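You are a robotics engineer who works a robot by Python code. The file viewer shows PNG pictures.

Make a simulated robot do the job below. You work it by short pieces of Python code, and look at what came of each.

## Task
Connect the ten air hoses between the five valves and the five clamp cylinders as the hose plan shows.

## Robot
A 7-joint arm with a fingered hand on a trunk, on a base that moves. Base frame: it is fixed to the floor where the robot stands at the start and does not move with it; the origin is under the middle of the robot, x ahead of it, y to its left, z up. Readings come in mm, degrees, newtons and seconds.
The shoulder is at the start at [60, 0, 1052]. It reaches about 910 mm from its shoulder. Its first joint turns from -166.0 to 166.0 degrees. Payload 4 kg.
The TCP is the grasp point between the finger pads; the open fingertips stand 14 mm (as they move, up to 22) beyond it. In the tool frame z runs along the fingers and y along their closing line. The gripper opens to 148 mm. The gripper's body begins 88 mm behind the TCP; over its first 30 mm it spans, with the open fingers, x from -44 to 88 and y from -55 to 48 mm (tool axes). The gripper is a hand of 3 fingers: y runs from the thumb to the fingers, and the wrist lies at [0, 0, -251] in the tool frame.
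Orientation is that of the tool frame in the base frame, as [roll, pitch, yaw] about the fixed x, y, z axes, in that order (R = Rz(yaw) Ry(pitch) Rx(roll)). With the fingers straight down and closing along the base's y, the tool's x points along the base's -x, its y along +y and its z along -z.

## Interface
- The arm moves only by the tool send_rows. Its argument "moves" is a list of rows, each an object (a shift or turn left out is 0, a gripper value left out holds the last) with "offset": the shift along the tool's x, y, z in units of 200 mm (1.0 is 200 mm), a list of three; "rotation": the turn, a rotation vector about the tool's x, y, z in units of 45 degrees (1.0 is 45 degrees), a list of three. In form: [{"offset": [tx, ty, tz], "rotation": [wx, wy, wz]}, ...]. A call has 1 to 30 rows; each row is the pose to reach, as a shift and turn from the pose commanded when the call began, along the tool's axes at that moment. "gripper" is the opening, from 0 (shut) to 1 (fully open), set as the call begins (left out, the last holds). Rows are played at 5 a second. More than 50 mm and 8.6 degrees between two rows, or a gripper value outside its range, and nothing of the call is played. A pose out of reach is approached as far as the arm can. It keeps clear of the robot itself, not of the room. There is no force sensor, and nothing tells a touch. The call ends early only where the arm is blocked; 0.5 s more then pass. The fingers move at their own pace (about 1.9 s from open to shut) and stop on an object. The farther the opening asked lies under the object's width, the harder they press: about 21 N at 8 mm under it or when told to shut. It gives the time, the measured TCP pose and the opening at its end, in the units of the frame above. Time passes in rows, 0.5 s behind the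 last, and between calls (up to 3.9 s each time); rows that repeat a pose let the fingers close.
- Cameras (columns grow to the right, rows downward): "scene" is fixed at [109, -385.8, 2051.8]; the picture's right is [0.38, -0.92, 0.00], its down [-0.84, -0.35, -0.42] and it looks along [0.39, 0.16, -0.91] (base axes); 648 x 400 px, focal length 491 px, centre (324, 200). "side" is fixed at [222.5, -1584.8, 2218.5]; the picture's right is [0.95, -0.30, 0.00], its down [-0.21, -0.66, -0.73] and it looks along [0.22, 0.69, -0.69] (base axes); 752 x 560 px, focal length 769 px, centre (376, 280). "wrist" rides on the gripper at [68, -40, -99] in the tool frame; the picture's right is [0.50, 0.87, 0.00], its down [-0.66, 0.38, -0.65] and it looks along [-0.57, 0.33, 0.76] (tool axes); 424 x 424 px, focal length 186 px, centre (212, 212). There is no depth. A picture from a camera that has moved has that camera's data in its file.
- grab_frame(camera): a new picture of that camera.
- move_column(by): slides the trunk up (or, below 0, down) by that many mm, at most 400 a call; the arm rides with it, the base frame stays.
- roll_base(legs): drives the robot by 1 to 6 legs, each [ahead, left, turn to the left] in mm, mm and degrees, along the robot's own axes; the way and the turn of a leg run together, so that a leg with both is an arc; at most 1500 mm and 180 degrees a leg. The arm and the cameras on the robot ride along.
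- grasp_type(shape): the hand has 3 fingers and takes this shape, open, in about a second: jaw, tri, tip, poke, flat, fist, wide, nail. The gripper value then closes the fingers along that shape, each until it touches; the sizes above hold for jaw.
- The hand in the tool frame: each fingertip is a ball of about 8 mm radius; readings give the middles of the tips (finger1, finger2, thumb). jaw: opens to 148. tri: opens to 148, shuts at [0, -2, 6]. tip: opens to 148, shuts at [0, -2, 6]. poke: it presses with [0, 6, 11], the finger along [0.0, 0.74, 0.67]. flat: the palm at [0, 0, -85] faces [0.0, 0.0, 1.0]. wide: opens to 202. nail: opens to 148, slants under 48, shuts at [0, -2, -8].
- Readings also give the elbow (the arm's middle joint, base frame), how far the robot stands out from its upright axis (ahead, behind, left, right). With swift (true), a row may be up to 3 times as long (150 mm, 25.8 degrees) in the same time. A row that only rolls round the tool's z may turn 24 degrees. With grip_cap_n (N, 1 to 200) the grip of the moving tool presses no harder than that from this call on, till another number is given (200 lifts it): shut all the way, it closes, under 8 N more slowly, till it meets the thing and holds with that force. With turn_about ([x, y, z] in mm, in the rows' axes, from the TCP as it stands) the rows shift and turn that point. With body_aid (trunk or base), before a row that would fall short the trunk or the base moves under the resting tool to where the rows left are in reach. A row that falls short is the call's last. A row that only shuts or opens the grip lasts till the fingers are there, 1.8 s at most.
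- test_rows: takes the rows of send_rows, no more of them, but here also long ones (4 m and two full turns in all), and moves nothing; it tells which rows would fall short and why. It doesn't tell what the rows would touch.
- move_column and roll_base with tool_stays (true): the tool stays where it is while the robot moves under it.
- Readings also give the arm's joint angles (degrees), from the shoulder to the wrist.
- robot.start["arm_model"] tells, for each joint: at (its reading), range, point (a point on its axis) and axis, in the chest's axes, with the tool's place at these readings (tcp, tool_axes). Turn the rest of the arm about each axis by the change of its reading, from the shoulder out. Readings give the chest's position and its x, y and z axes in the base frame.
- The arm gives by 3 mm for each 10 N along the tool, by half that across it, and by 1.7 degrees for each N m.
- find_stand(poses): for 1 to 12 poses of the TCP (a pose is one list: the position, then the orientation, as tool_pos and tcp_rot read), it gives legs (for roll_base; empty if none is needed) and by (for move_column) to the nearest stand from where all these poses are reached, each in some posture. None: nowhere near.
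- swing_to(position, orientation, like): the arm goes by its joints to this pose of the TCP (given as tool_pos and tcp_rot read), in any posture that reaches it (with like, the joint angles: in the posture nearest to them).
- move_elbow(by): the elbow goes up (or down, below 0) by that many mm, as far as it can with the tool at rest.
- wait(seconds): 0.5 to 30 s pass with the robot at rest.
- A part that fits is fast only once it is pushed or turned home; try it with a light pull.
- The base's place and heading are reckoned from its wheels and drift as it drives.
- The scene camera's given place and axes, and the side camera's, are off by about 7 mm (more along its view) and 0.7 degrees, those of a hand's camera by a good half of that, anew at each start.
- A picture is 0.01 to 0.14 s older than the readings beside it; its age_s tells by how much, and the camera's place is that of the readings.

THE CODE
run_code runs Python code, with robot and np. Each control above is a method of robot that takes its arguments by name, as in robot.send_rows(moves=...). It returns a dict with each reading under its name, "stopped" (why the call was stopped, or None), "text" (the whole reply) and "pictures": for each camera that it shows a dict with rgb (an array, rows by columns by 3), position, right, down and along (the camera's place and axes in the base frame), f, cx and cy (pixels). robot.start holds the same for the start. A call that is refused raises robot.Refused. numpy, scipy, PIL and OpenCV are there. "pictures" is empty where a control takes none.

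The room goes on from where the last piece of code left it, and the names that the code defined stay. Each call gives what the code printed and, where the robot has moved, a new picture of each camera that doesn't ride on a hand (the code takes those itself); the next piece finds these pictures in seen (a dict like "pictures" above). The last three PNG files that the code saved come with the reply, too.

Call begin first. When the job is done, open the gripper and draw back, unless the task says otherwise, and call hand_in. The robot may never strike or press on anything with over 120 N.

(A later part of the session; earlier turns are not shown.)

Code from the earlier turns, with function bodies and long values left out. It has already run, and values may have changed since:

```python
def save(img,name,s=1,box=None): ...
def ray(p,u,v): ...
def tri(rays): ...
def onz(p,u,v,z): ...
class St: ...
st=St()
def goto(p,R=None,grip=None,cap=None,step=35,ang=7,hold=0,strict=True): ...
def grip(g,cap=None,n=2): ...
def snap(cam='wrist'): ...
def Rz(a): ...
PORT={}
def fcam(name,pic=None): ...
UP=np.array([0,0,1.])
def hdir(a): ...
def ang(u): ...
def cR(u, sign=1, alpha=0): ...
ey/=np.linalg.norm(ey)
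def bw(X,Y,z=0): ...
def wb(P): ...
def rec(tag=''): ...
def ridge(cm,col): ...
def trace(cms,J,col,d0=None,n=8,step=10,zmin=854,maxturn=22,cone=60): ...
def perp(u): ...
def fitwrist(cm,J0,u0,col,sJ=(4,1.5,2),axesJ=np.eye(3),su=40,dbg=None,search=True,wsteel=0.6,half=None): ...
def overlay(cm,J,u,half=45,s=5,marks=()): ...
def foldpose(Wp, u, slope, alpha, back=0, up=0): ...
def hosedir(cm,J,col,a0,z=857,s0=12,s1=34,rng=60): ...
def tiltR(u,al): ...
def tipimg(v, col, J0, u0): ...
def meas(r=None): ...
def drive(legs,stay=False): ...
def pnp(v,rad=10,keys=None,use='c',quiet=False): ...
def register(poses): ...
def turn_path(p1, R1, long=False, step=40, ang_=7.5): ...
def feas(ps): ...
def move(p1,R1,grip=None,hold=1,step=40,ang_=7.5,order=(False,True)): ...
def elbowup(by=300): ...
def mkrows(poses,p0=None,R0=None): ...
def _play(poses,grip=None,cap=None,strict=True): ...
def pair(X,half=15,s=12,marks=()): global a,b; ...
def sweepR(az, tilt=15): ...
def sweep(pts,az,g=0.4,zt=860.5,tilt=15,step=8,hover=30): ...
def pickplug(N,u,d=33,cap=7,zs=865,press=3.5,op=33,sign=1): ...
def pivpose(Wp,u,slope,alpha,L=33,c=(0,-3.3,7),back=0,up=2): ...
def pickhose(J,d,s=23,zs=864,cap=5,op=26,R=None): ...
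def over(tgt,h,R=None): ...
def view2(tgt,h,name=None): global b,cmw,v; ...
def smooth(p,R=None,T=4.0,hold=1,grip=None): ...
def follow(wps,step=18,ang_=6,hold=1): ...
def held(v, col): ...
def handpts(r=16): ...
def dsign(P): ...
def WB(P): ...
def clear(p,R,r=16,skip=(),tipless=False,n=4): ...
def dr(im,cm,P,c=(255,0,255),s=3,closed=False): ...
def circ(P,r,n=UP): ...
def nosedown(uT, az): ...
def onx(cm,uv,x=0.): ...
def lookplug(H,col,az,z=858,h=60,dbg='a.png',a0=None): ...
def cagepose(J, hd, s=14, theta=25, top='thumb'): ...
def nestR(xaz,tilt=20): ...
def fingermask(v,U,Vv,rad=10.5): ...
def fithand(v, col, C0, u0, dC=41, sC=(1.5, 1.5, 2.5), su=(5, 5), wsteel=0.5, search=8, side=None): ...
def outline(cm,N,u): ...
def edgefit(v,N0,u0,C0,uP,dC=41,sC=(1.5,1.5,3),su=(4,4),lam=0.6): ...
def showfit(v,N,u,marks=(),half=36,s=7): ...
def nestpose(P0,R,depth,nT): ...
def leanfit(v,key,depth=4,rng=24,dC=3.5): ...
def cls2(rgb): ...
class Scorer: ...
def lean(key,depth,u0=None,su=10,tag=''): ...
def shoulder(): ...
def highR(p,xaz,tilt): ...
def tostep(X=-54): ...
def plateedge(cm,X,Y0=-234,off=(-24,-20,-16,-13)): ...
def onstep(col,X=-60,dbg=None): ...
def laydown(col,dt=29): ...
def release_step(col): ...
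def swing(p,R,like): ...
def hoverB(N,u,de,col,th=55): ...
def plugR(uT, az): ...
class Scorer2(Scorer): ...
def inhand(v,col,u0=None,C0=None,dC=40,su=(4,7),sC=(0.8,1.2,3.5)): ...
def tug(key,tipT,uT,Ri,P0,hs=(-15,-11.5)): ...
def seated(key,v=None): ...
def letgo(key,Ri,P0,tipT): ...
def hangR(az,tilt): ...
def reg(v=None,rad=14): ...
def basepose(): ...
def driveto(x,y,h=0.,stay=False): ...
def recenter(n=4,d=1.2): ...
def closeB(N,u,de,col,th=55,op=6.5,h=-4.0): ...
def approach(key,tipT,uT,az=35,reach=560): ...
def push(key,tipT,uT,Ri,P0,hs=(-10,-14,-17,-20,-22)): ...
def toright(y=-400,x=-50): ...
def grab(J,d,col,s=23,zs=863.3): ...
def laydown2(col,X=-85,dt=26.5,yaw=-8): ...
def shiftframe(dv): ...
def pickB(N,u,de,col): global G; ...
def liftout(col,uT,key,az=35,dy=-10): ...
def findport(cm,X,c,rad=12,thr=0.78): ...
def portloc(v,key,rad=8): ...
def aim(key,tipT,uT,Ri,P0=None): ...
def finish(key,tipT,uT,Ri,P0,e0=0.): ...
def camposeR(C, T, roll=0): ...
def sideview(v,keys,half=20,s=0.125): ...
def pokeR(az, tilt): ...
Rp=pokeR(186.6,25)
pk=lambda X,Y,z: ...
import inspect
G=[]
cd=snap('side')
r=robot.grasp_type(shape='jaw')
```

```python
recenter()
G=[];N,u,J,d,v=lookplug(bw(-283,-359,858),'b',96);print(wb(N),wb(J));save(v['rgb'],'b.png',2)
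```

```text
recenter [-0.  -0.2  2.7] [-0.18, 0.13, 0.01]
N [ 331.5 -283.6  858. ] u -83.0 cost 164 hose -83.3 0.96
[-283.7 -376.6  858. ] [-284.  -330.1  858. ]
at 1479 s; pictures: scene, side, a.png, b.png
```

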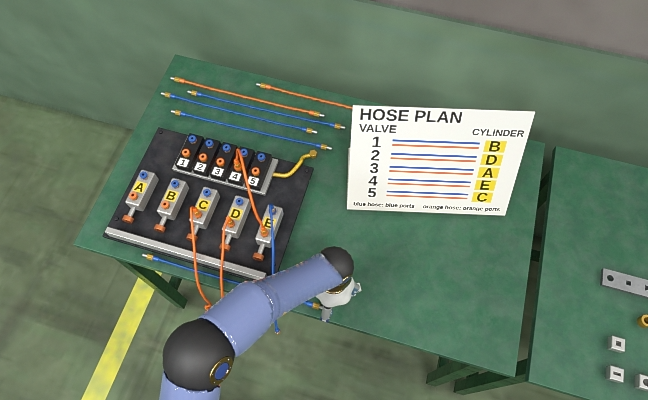

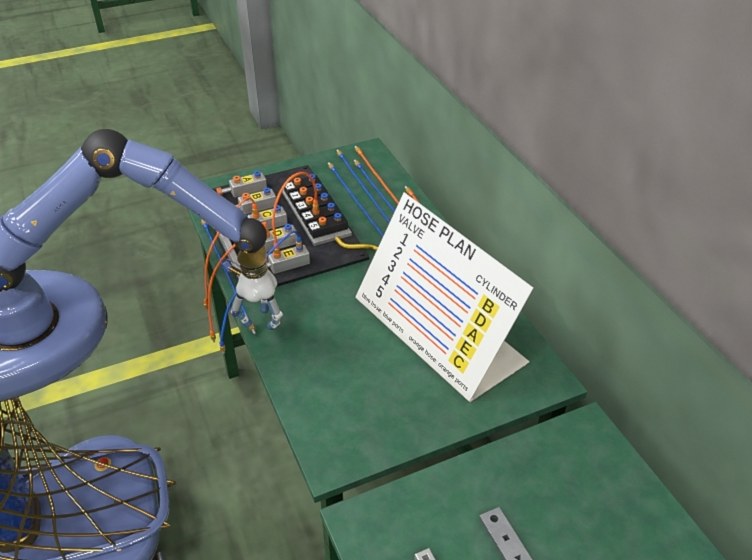

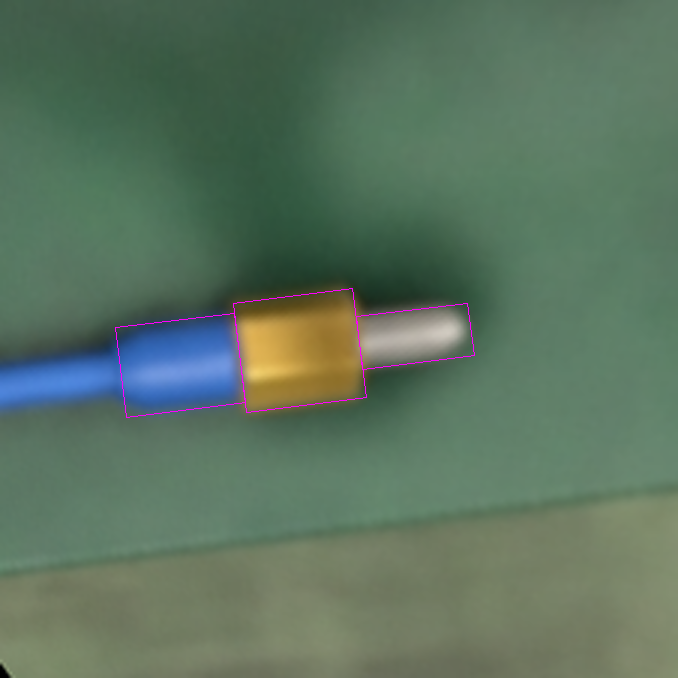

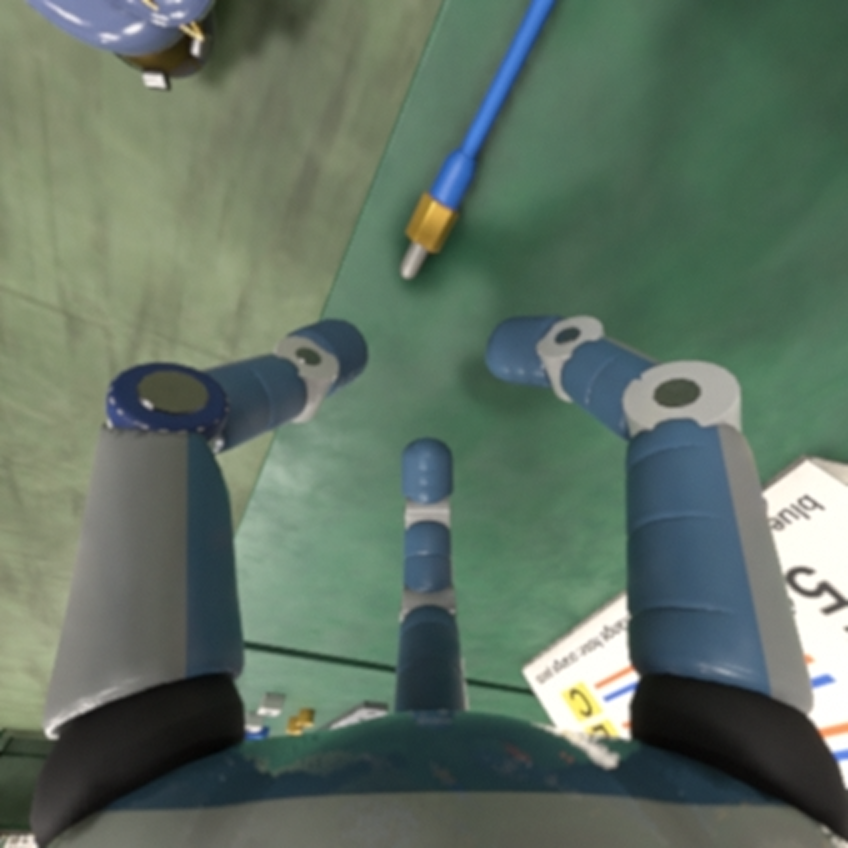

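```python
goto(st.p+UP*60,st.R,step=20,hold=0)
driveto(-130,-380,stay=True);recenter()
G=[];N,u,J,d,v=lookplug(bw(-283,-354,858),'b',96);print(wb(N),wb(J))
R=cR(-d,1)
t=pickhose(J,d,s=20,zs=863.5,R=R);goto(st.p+UP*8,R,step=4,hold=1);rec('up')
save(G[-1]['rgb'],'b.png',2)
```

```text
base [-121.5, -373.6, 0.1]
recenter [ 1.7 -0.1  0.7] [0.09, 0.06, -0.02]
N [ 332.5 -280.   858. ] u -82.8 cost 194 hose -83.0 0.95
[-282.3 -373.1  858. ] [-282.8 -326.6  858. ]
down gap 27.3 tips [[18.2, 10.5, 6.1], [-17.8, 10.2, 6.5], [0.1, -20.9, 5.2]] e [-0.2  1.   2.5] tipz [859.9 859.6 860.8]
shut gap 1.6 tips [[8.2, 6.7, 7.5], [-7.5, 5.9, 7.0], [-0.6, -11.5, 6.9]] e [-0.3  0.3  2.1] tipz [858.1 858.6 858.7]
up gap 0.7 tips [[8.3, 6.7, 6.9], [-7.5, 5.9, 7.0], [-0.6, -11.5, 6.9]] e [ 0.1  0.4 -0.2] tipz [864.4 864.3 864.4]
at 1494 s; pictures: scene, side, a.png, b.png
```

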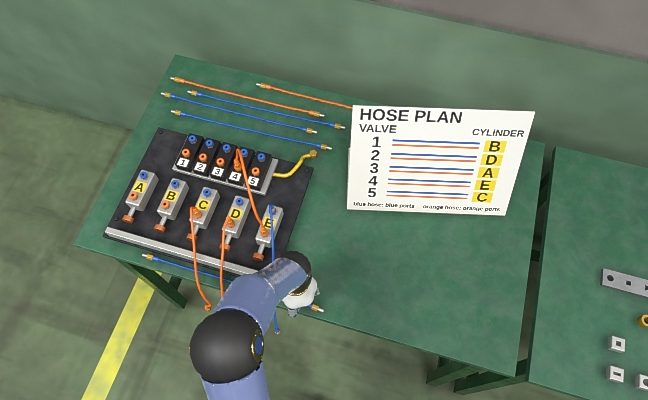

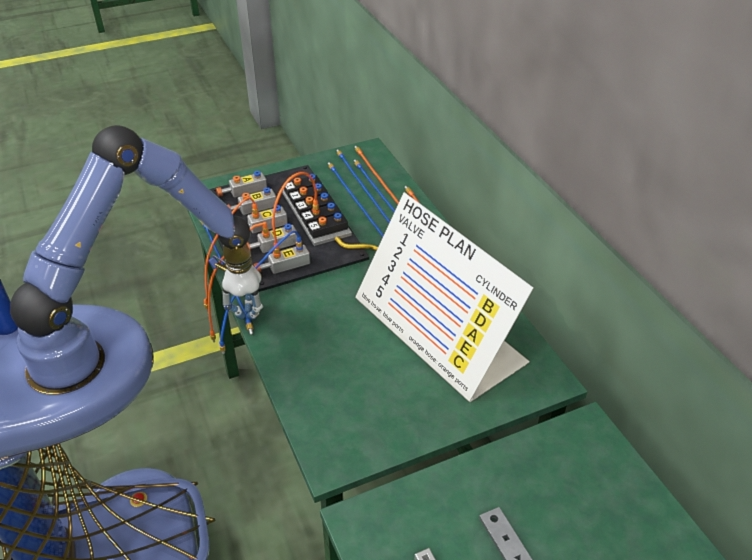

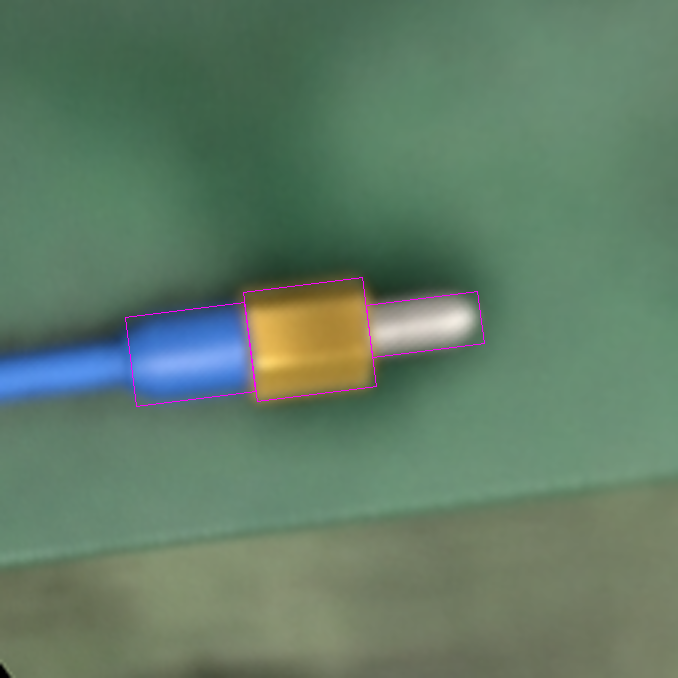

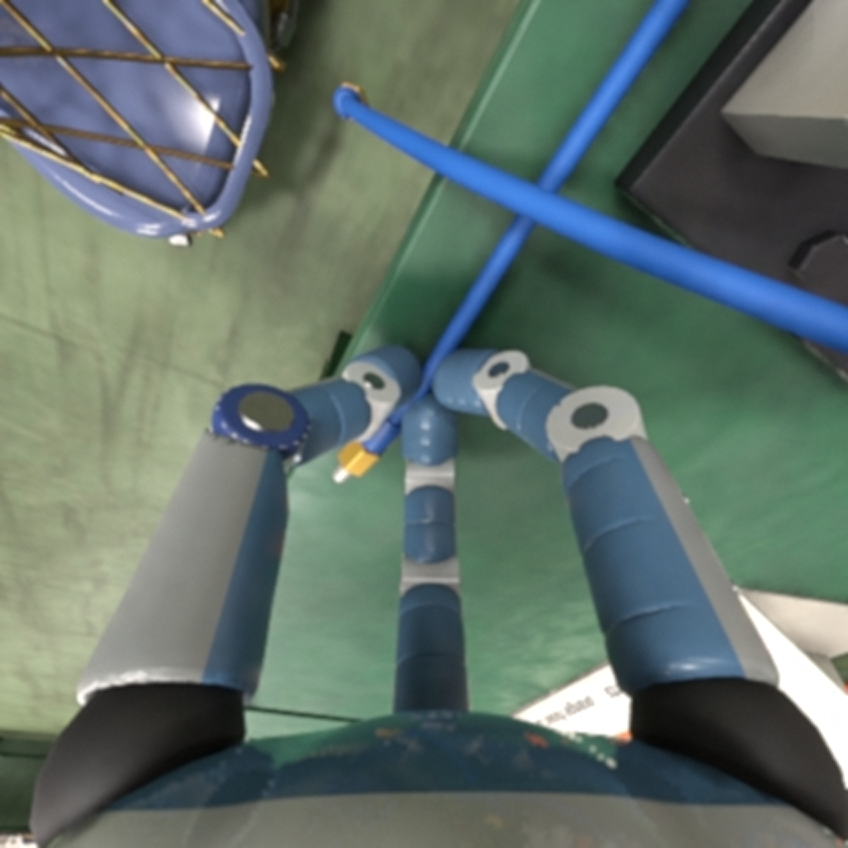

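```python
R=st.R.copy();X0,Y0,z0=wb(st.p);print(X0,Y0,z0)
follow([(bw(X0+3,-450,z0+1),R),(bw(X0+12,-580,z0+1),R)],step=14,hold=1);rec('mid')
cs=snap('scene');save(cs['rgb'],'a.png',3,box=(120,200,480,380))
```

```text
-280.89039934451273 -306.57088996498663 871.5
mid gap 0.7 tips [[8.0, 6.6, 5.9], [-7.5, 5.9, 7.0], [-0.6, -11.5, 6.9]] e [ 0.1  0.1 -0.2] tipz [866.4 865.3 865.4]
at 1499 s; pictures: scene, side, a.png
```

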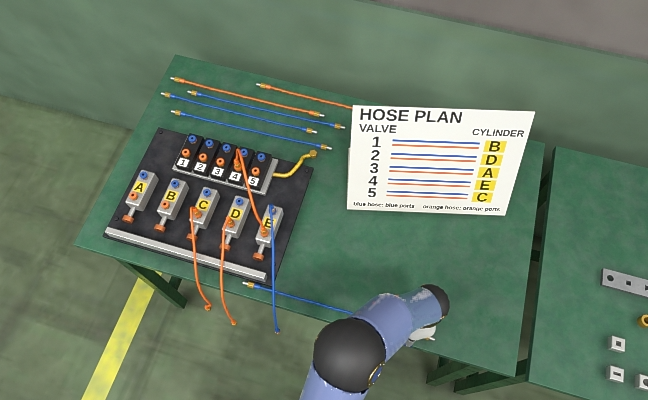

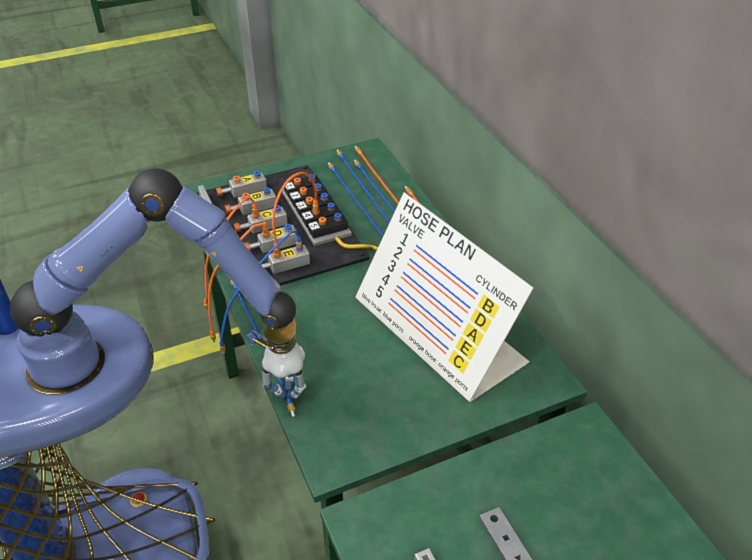

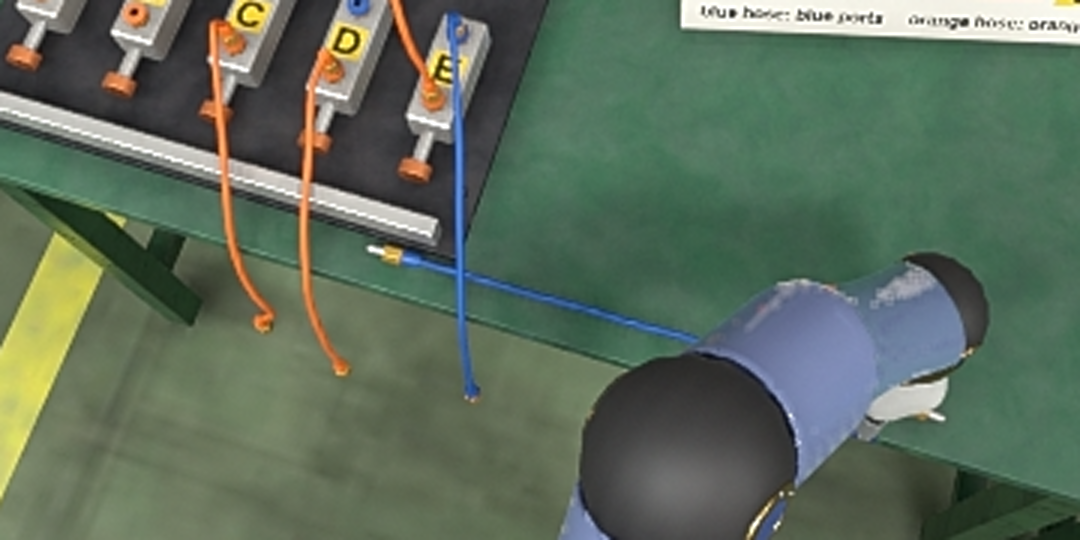

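```python
follow([(bw(X0+18,-665,z0+1),R),(bw(-215,-705,z0+1),R),(bw(-170,-720,z0+1),cR(Rz(15)@ey,1))],step=12,hold=1);rec('end')
goto(st.p-UP*5,st.R,step=3);grip(0.2,n=4);goto(st.p+UP*70,st.R,step=15,hold=0)
cs=snap('scene');save(cs['rgb'],'a.png',3,box=(200,220,560,400))
```

```text
end gap 0.7 tips [[7.0, 5.4, 6.0], [-7.5, 5.9, 7.0], [-0.6, -11.5, 6.9]] e [-0.8 -0.3  0.8] tipz [867.3 866.3 866.4]
at 1507 s; pictures: scene, side, a.png
```

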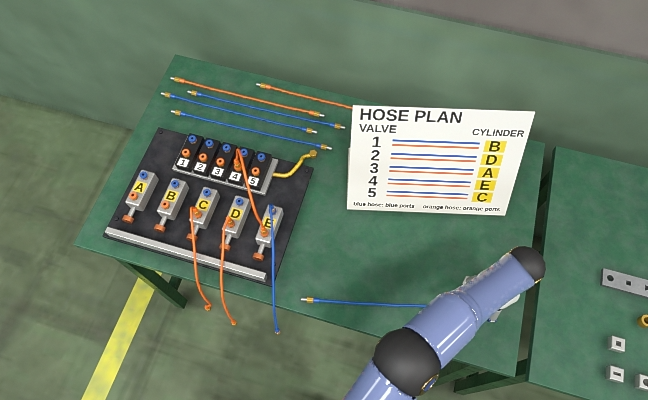

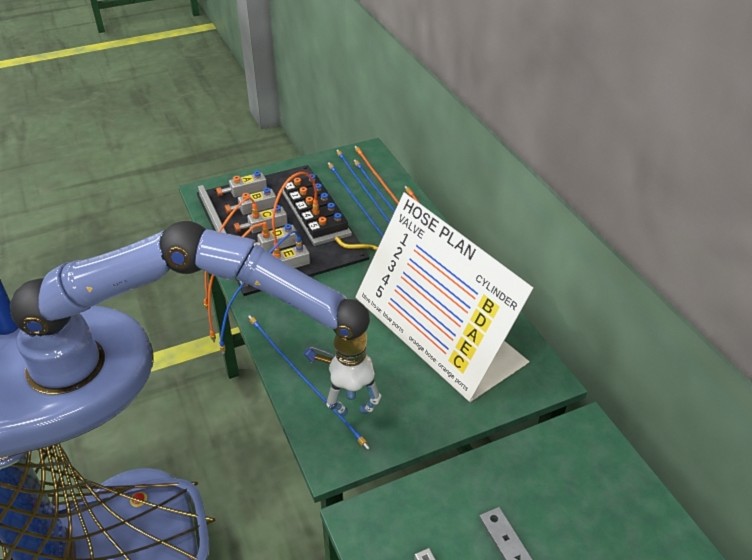

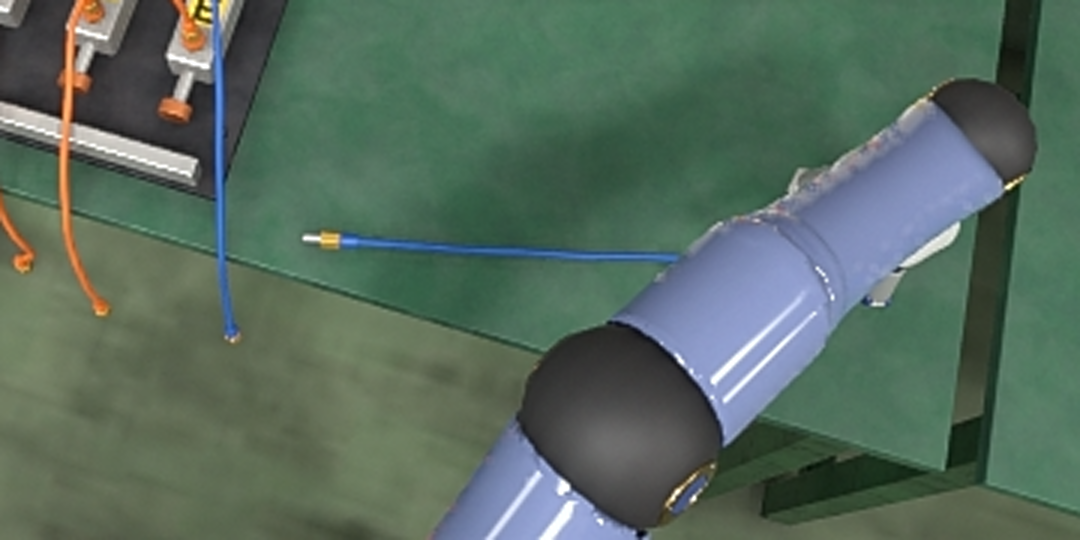

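```python
cm=fcam('scene',cs);H=onz(cm,200+331/3,220+240/3,858);print(wb(H))
G=[];N,u,J,d,v=lookplug(H,'b',85);print(wb(N),wb(J))
ok=grab(J,d,'b',zs=863.5)
save(G[-1]['rgb'],'b.png',2)
```

```text
[-275.1 -336.6  858. ]
N [ 329.7 -216.6  858. ] u 109.4 cost 166 hose 110.7 0.86
[-277.7 -309.8  858. ] [-267.5 -355.1  858. ]
down gap 25.6 tips [[18.5, 11.0, 6.7], [-17.5, 11.1, 5.9], [0.4, -20.0, 5.9]] e [0.9 0.1 1.3] tipz [858.1 859.  858.8]
shut gap 0.0 tips [[8.5, 6.2, 6.9], [-7.4, 6.4, 7.0], [0.1, -11.4, 6.8]] e [-0.8  0.7  2.6] tipz [859.2 859.2 859.3]
up gap 0.0 tips [[8.5, 6.2, 6.9], [-7.4, 6.4, 7.0], [0.5, -10.5, 6.9]] e [-0.5 -1.   0.5] tipz [928.6 928.5 928.6]
held 0.99 centre 0.87
at 1517 s; pictures: scene, side, a.png, b.png
```

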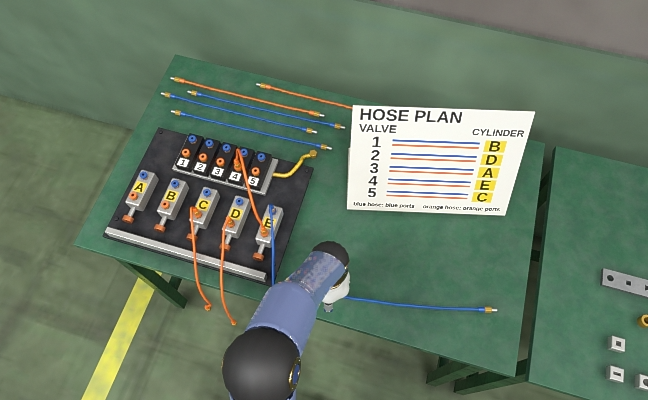

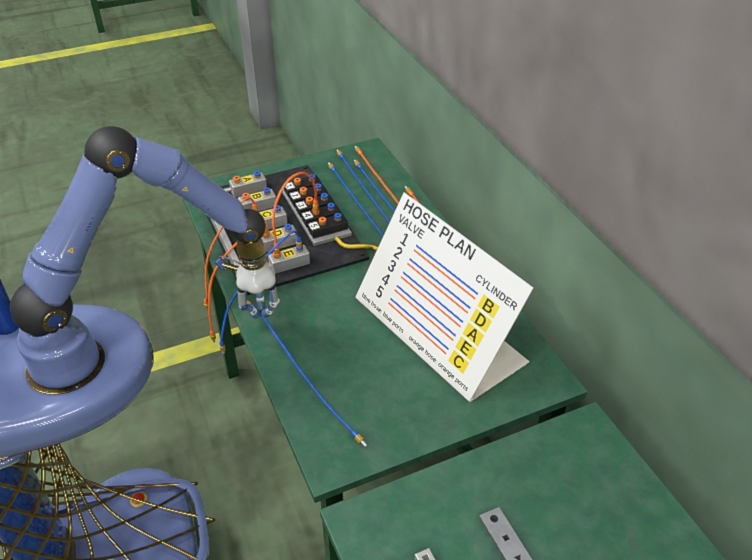

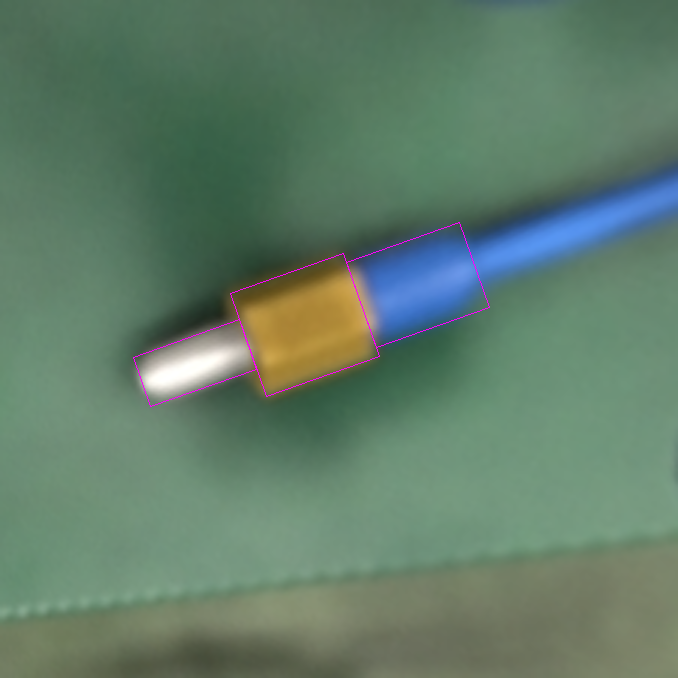

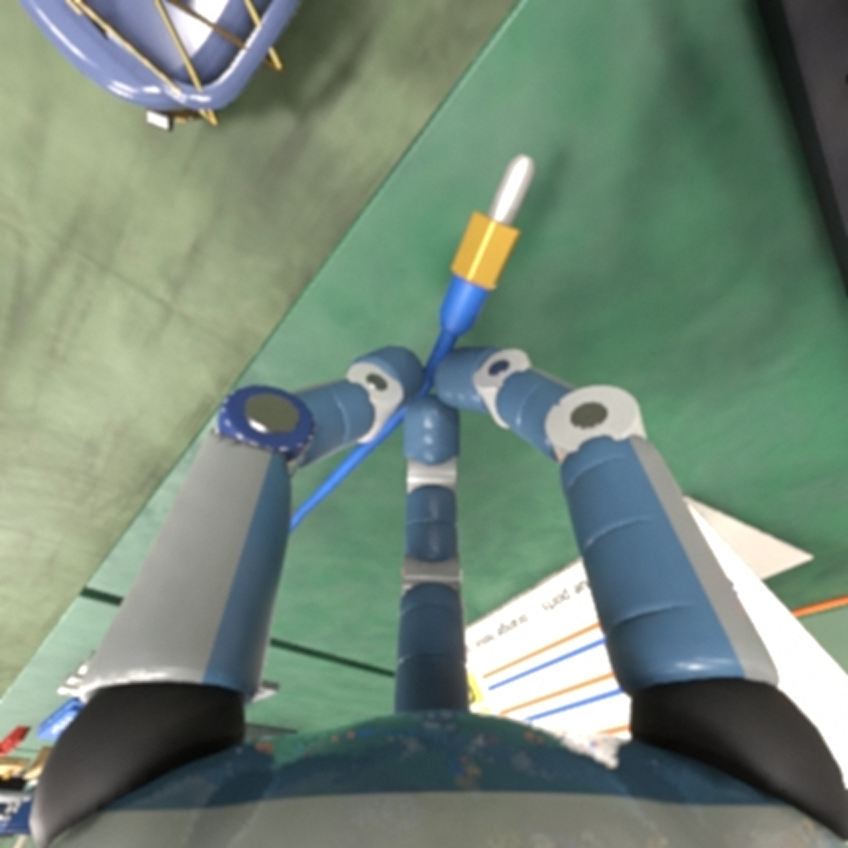

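```python
Ru=cR(Rz(-8)@ey,1)
follow([(bw(-160,-350,935),cR(ey,1))],step=14,hold=0)
driveto(-55,-300,stay=True);recenter()
print(clear(bw(-58,-277,900),Ru,10))
follow([(bw(-80,-320,935),Ru),(bw(-58,-290,925),Ru)],step=14,hold=1)
G=[];N,u,de=laydown2('b',X=-58)
save(G[-1]['rgb'],'a.png',2)
```

```text
base [-47.9, -297.8, 0.2]
recenter [0.4 0.1 0.1] [0.0, 0.0, 0.0]
[('plugEb', 33.6), ('bench', 34.5), ('plate', 39.2), ('cylE', 56.6)]
tip -61.8 -210.3 ang 1.6 edge -232.0 d 21.7 cost 182
tip -62.3 -205.8 ang 1.9 edge -232.2 d 26.4 cost 198
at 1532 s; pictures: scene, side, b.png, a.png
```

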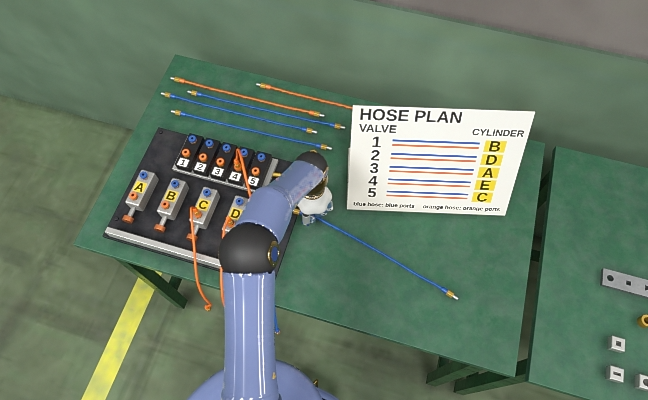

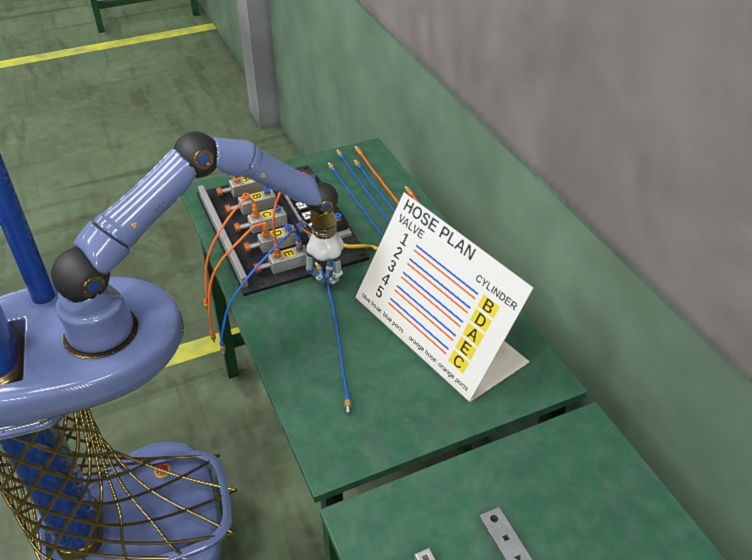

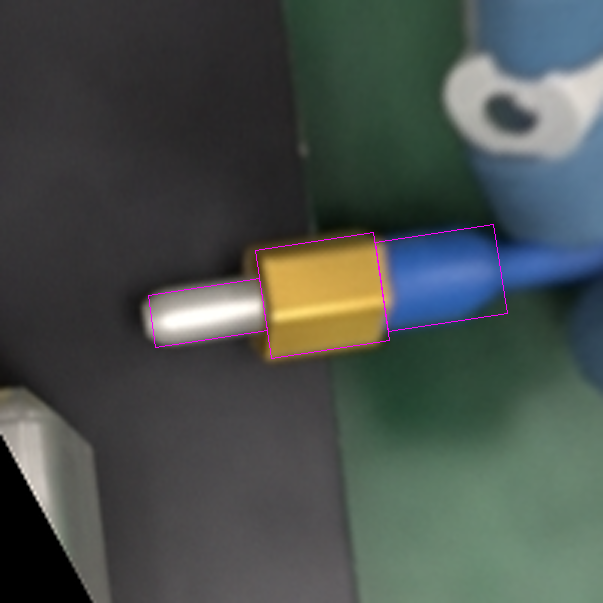

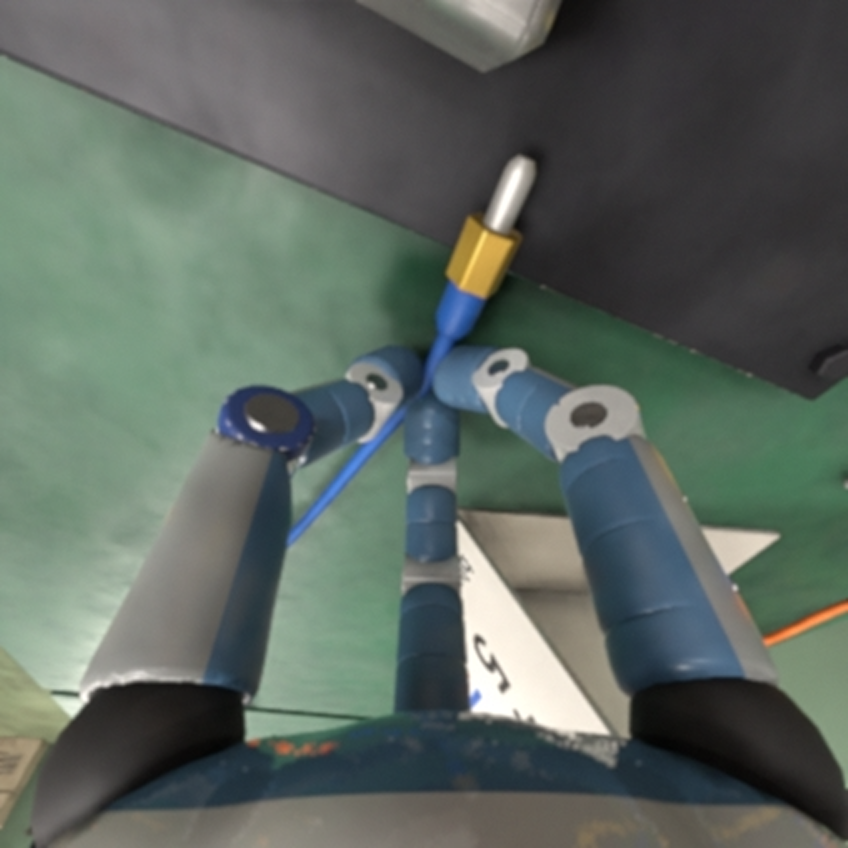

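```python
N,u,de=release_step('b')
if 22<de<31 and abs(ang(u)-ang(ey))<25:
    tipT,uT=pickB(N,u,de,'b')
```

```text
tip -57.1 -204.4 ang -6.6 edge -229.9 d 25.7 cost 198
clear (13.6, 'plate')
plug shift [-1.1  1.5  0.   0.3  0.1] score 37 e [-0.4  0.  -0.6] pnp False
down gap 24.9 tips [[17.3, 9.8, 6.4], [-15.8, 7.5, 5.5], [0.5, -20.0, 6.5]] e [-0.3 -0.7  1.8] tipz [862.  864.6 886.5]
shut gap 11.4 tips [[10.4, 5.8, 4.6], [-10.0, 4.9, 4.9], [-0.1, -11.0, 4.4]] e [-1.2 -0.2  2.1] tipz [866.7 867.3 880.7]
[[-52.9, -245.7, 866.7], [-73.1, -242.7, 867.3], [-62.2, -235.3, 880.7]]
up gap 10.4 tips [[11.9, 6.9, 5.4], [-11.1, 6.5, 5.7], [-0.1, -11.0, 4.4]] e [-0.6  1.5  1.1] tipz [912.3 912.6 927.6]
inhand tip [  1.5 -13.9  36.1] u [0.04, -0.48, 0.88] x [-0.5 -0.2 -4.5  2.3 -0.5] score 37
at 1550 s; pictures: scene, side, b.png, a.png, c.png
```

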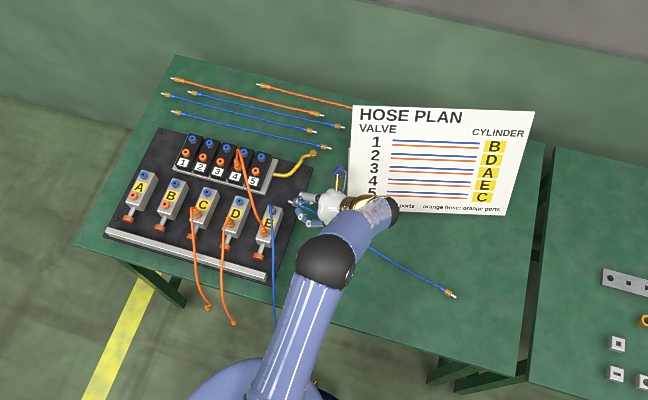

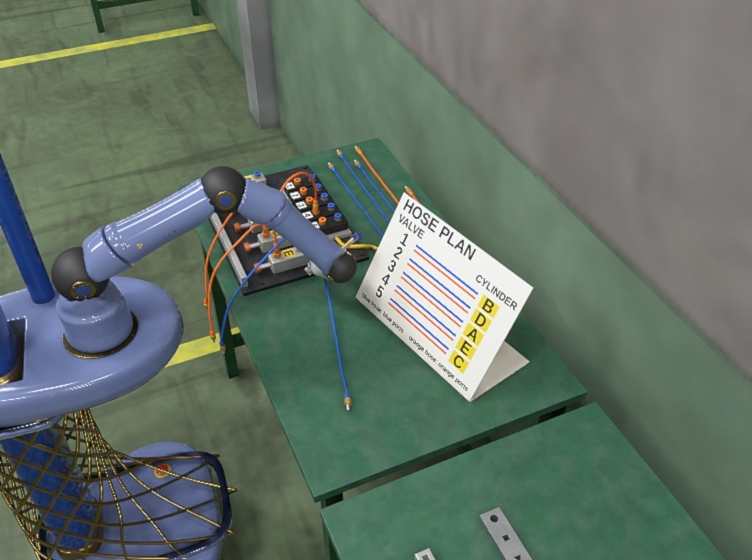

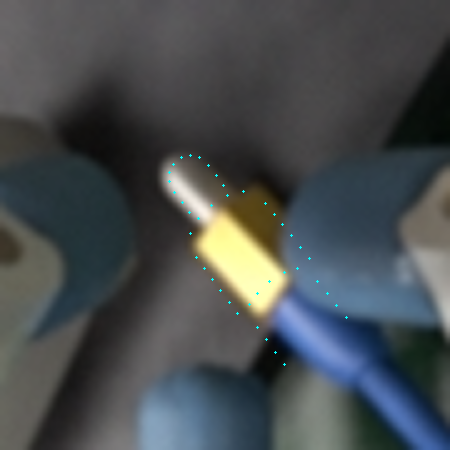

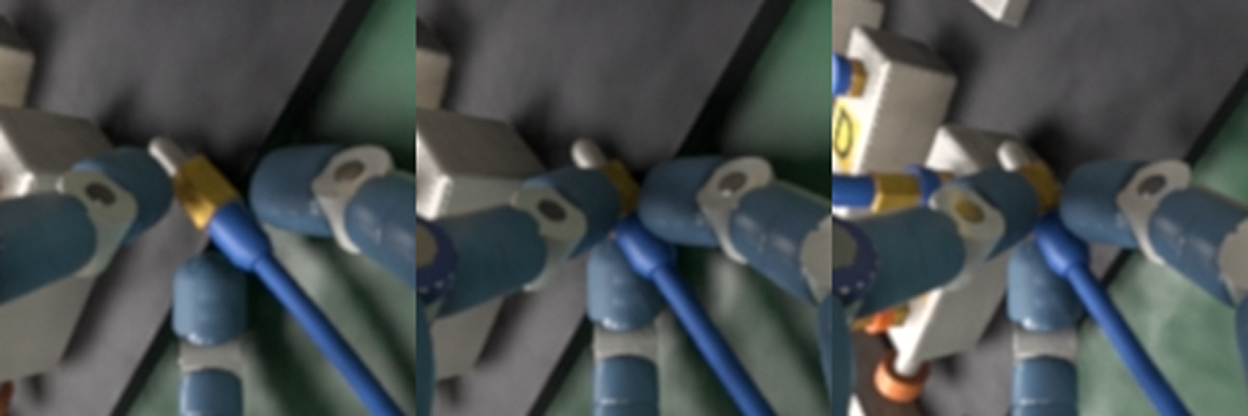

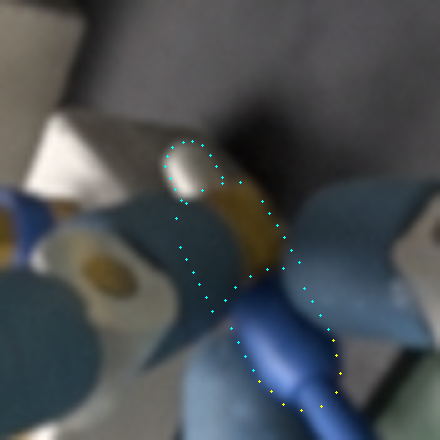

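```python
def arch(k1,k2,L=397,n=60):
    A=PORT[k1]+UP*33;B=PORT[k2]+UP*33;D=np.linalg.norm(B-A);e=(B-A)/D;r=D/2
    s=(L-np.pi*r)/2
    if s>=0:
        t=np.linspace(0,np.pi,n);P=A+UP*s+np.outer(r-r*np.cos(t),e)+np.outer(r*np.sin(t),UP)
        return np.vstack([A+np.outer(np.linspace(0,s,6),UP),P,B+np.outer(np.linspace(s,0,6),UP)])
    t=np.linspace(0,np.pi,n);h=r
    for i in range(30):
        P=A+np.outer(r-r*np.cos(t),e)+np.outer(h*np.sin(t),UP);l=np.linalg.norm(np.diff(P,axis=0),axis=1).sum();h+=(L-l)*0.6
    return P
ARCH={'4o':arch('Eo','4o')}
def hclear(p,R,r=12,A=None):
    H=handpts(r);P=p+H[:,:3]@R.T;o={}
    for k,a in (A or ARCH).items():
        d=np.linalg.norm(P[:,None]-a[None],axis=2)-H[:,3:4]-3;o[k]=round(float(d.min()))
    return o
for az in range(35,150,15):
    Ri=plugR(uT,az);p=PORT['Db']-UP*15-Ri@tipT;print(az,hclear(p,Ri),hclear(p+UP*45,Ri),clear(p,Ri,12,n=3))
```

```text
35 {'4o': -20} {'4o': -9} [('pDb', 3.7), ('plug4o', 15.6), ('cylD', 17.7)]
50 {'4o': -15} {'4o': -15} [('pDb', 3.4), ('cylD', 17.7), ('plug4o', 25.2)]
65 {'4o': -6} {'4o': -9} [('pDb', 3.7), ('cylD', 17.7), ('plugDo', 26.3)]
80 {'4o': 0} {'4o': 4} [('pDb', 4.0), ('cylD', 17.7), ('plugDo', 22.4)]
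95 {'4o': 24} {'4o': 12} [('pDb', 4.2), ('cylD', 17.7), ('plugDo', 21.3)]
110 {'4o': 36} {'4o': 20} [('pDb', 4.1), ('cylD', 17.7), ('plugDo', 22.0)]
125 {'4o': 43} {'4o': 27} [('pDb', 3.7), ('cylD', 17.7), ('plugCo', 21.3)]
140 {'4o': 47} {'4o': 33} [('pDb', 3.4), ('cylD', 17.7), ('plugCo', 21.6)]
at 1550 s; pictures: none, as the robot has not moved
```

```python
G=[];t1,u1,im=liftout('b',uT,'Db',az=30,dy=70);save(im,'a.png');save(G[-1]['rgb'],'b.png',2)
```

```text
high gap 10.6 tips [[10.4, 6.9, 4.6], [-9.9, 5.5, 5.1], [0.3, -10.0, 5.5]] e [0.4 1.  0.4] tipz [1367.2 1368.3 1382.1]
base [-382.5, -296.1, 0.3]
base [-385.9, 65.9, 0.1]
front gap 10.3 tips [[10.4, 6.9, 4.6], [-9.9, 5.5, 5.1], [-0.7, -11.3, 4.3]] e [ 0.5 -0.2  4.3] tipz [1078.1 1077.8 1070.2]
[-14.2, 51.8, -23.1, 54.2, 4.8, 102.1, 145.9]
inhand tip [  2.1 -12.5  38.3] u [0.05, -0.43, 0.9] x [-0.2  0.2 -3.3  0.7  3.2] score 37
at 1574 s; pictures: scene, side, a.png, b.png
```

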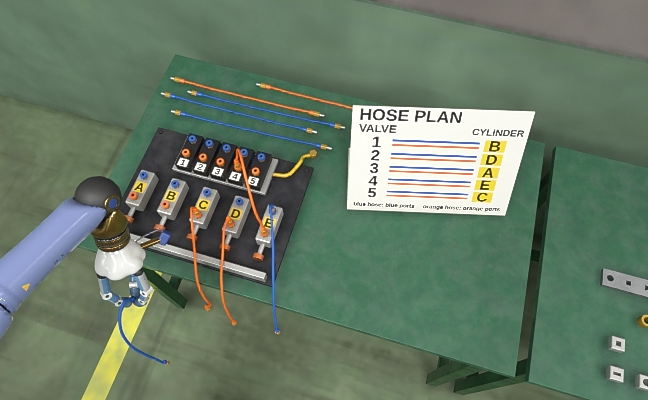

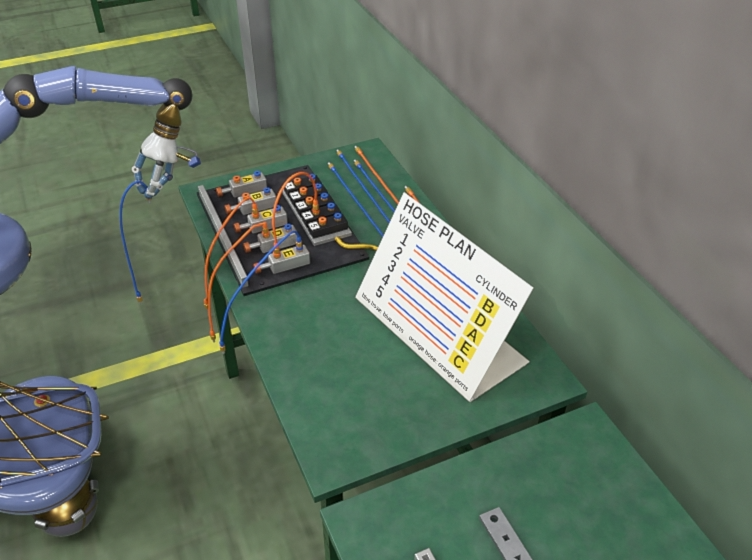

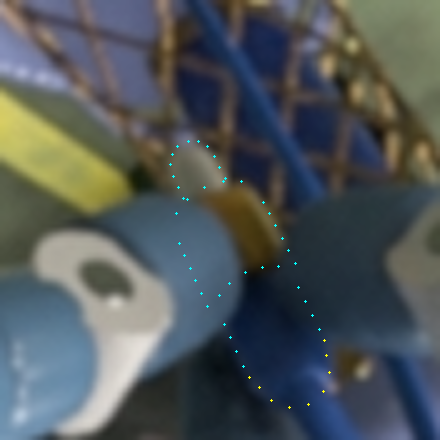

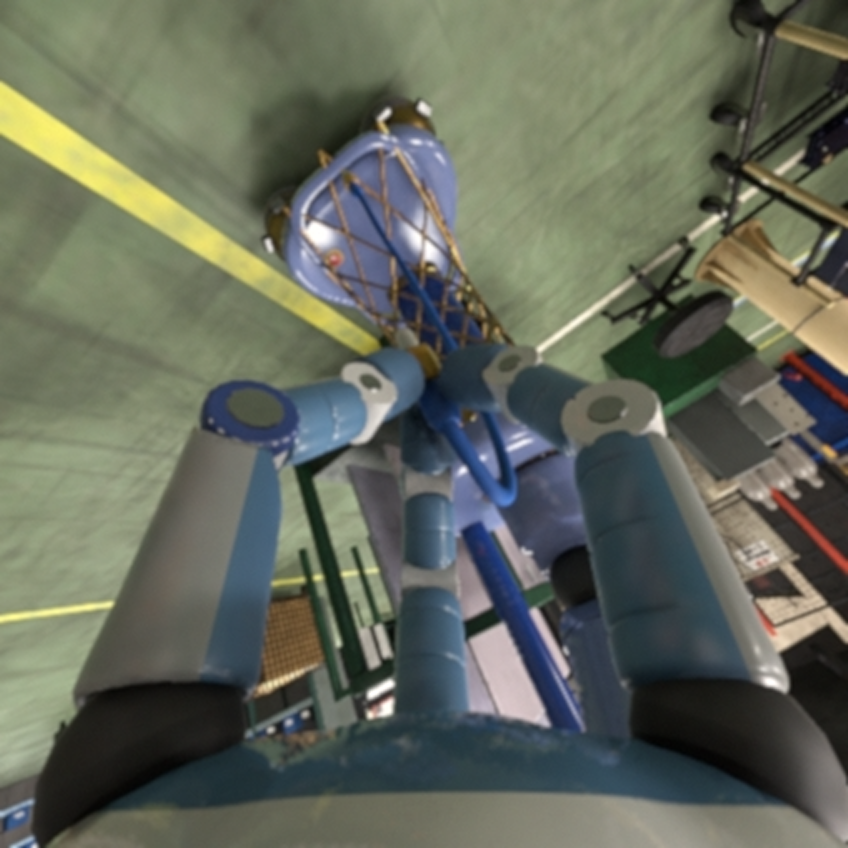

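```python
cs=fcam('scene',seen['scene']);cd=fcam('side',seen['side'])
def T(a,b):
    x,r=tri([ray(cs,*a),ray(cd,*b)]);print(wb(x),r);return x
T((166,362),(139,297));T((207,307),(206,302));T((233,323),(213,340));T((277,331),(222,350))
print(wb(st.p+st.R@tipT))
```

```text
[-509.8  -20.5  751.6] [0.5, 0.5]
[-340.8  -49.8  691.2] [0.1, 0.1]
[-350.8 -115.   602.9] [0.5, 0.5]
[-350.8 -261.3  710.8] [1.0, 1.0]
[-419.6  -21.7 1036.6]
at 1574 s; pictures: none, as the robot has not moved
```

```python
def tippose(P,az): 
    Ri=plugR(uT,az);return (np.asarray(P,float)-Ri@tipT,Ri)
G=[]
goto(*tippose(bw(-420,-72,1040),35),hold=0)
b,_=basepose();driveto(b[0]+190,b[1]+22)
wp=[tippose(bw(-200,-66,1030),55),tippose(bw(-150,-62,1010),85),tippose(bw(-105,-75,975),100)]
for p,R in wp: print(hclear(p,R),clear(p,R,12,n=2))
follow(wp,step=12,ang_=5,hold=2);rec('near');print(st.last['joint angles'])
save(G[-1]['rgb'],'b.png',2)
cd=snap('side');save(cd['rgb'],'a.png',4,box=(170,130,370,380))
```

```text
base [-197.8, 92.6, 0.3]
{'4o': 51} [('plugDo', 105.6), ('plugCo', 111.5)]
{'4o': 36} [('plugDo', 85.0), ('plugCo', 87.9)]
{'4o': 14} [('plugDo', 62.1), ('plugCo', 71.3)]
near gap 10.2 tips [[10.1, 7.1, 5.5], [-10.5, 5.6, 5.2], [-0.7, -11.3, 4.3]] e [-0.8  0.5  1.7] tipz [1013.2 1013.6 1006. ]
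[-14.1, 56.2, -15.9, 55.6, -16.2, 70.4, 91.2]
at 1586 s; pictures: scene, side, b.png, a.png
```

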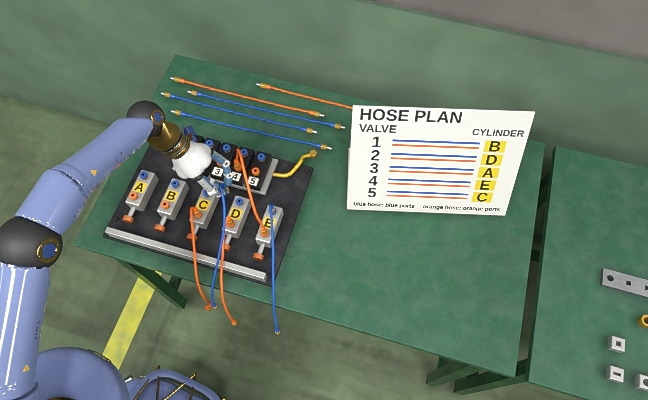

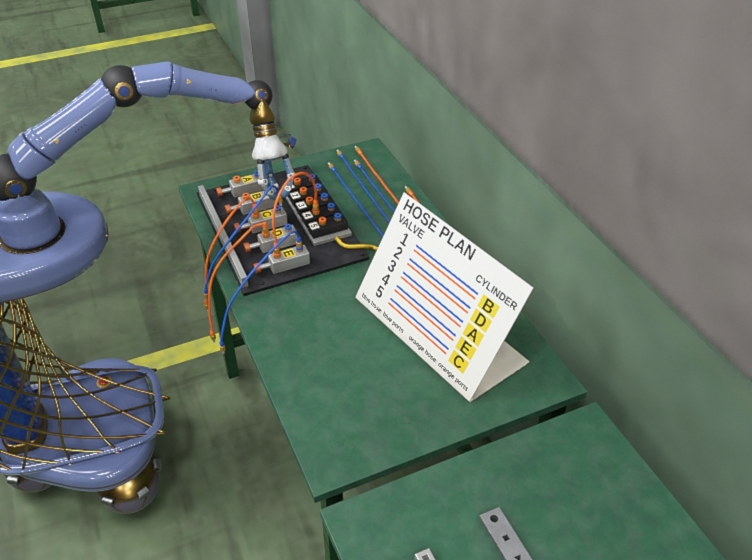

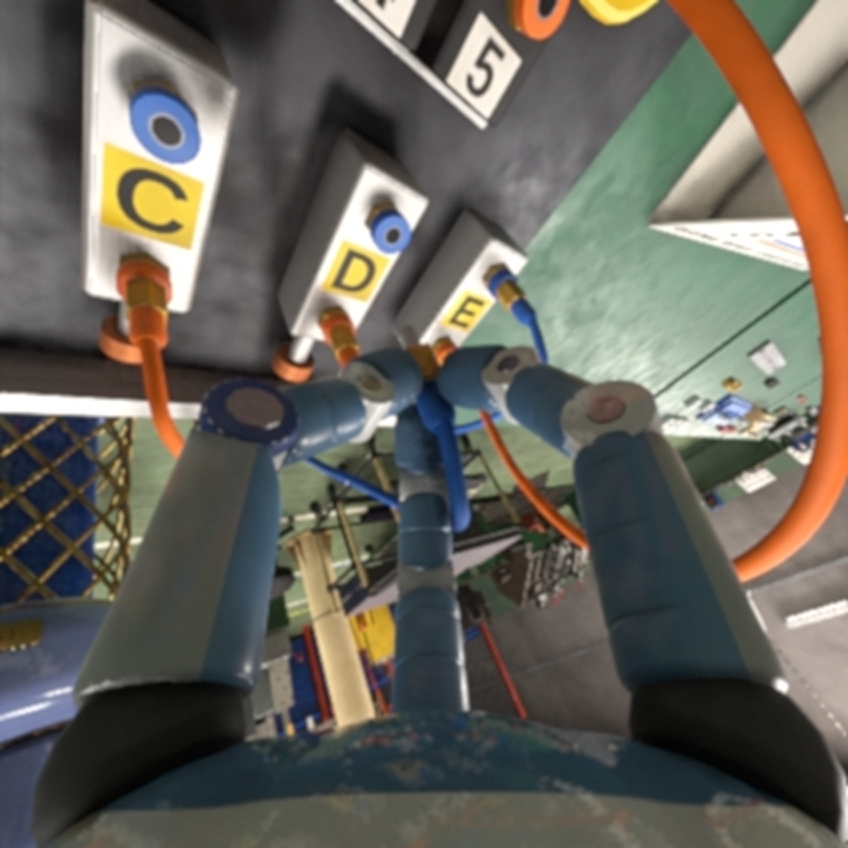

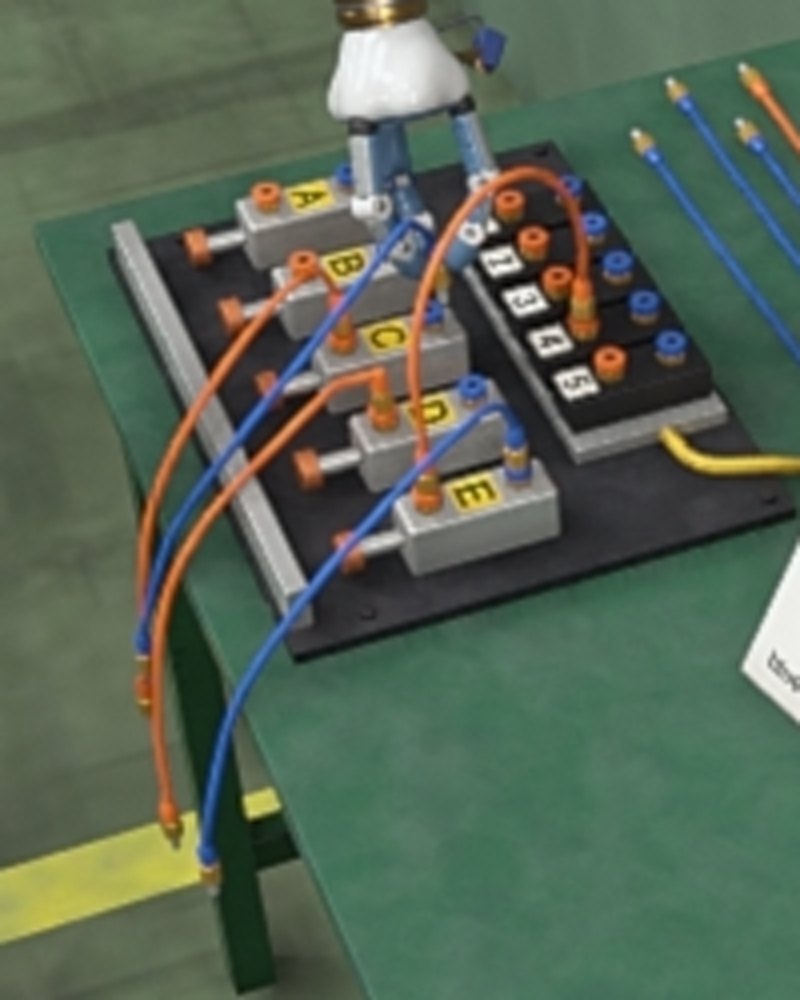

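```python
b,_=basepose();driveto(b[0]+45,b[1],stay=True);recenter()
key='Db';az=100
print(reg(snap()) if False else '')
goto(*tippose(PORT[key]+UP*30,az),step=8,hold=2);rec('over')
t2,u2,im2=inhand(G[-1],'b',u0=uT,su=(4,4));save(im2,'a.png');save(G[-1]['rgb'],'b.png',2);print(portloc(G[-1],key,rad=14),PORT[key])
```

```text
base [-149.9, 94.6, 0.2]
recenter [-0.2 -1.1  1.9] [0.09, 0.06, -0.03]

over gap 10.3 tips [[10.1, 7.1, 5.5], [-11.3, 4.1, 4.5], [-0.7, -11.3, 4.3]] e [0.1 1.2 2. ] tipz [984.7 985.1 977.5]
inhand tip [  3.1 -11.4  38.2] u [0.12, -0.37, 0.92] x [-1.1 -0.8 -3.8  4.6  7. ] score 26
(array([487. ,  19.6, 915.6]), 3) [486.   22.9 916.2]
at 1595 s; pictures: scene, side, a.png, b.png
```

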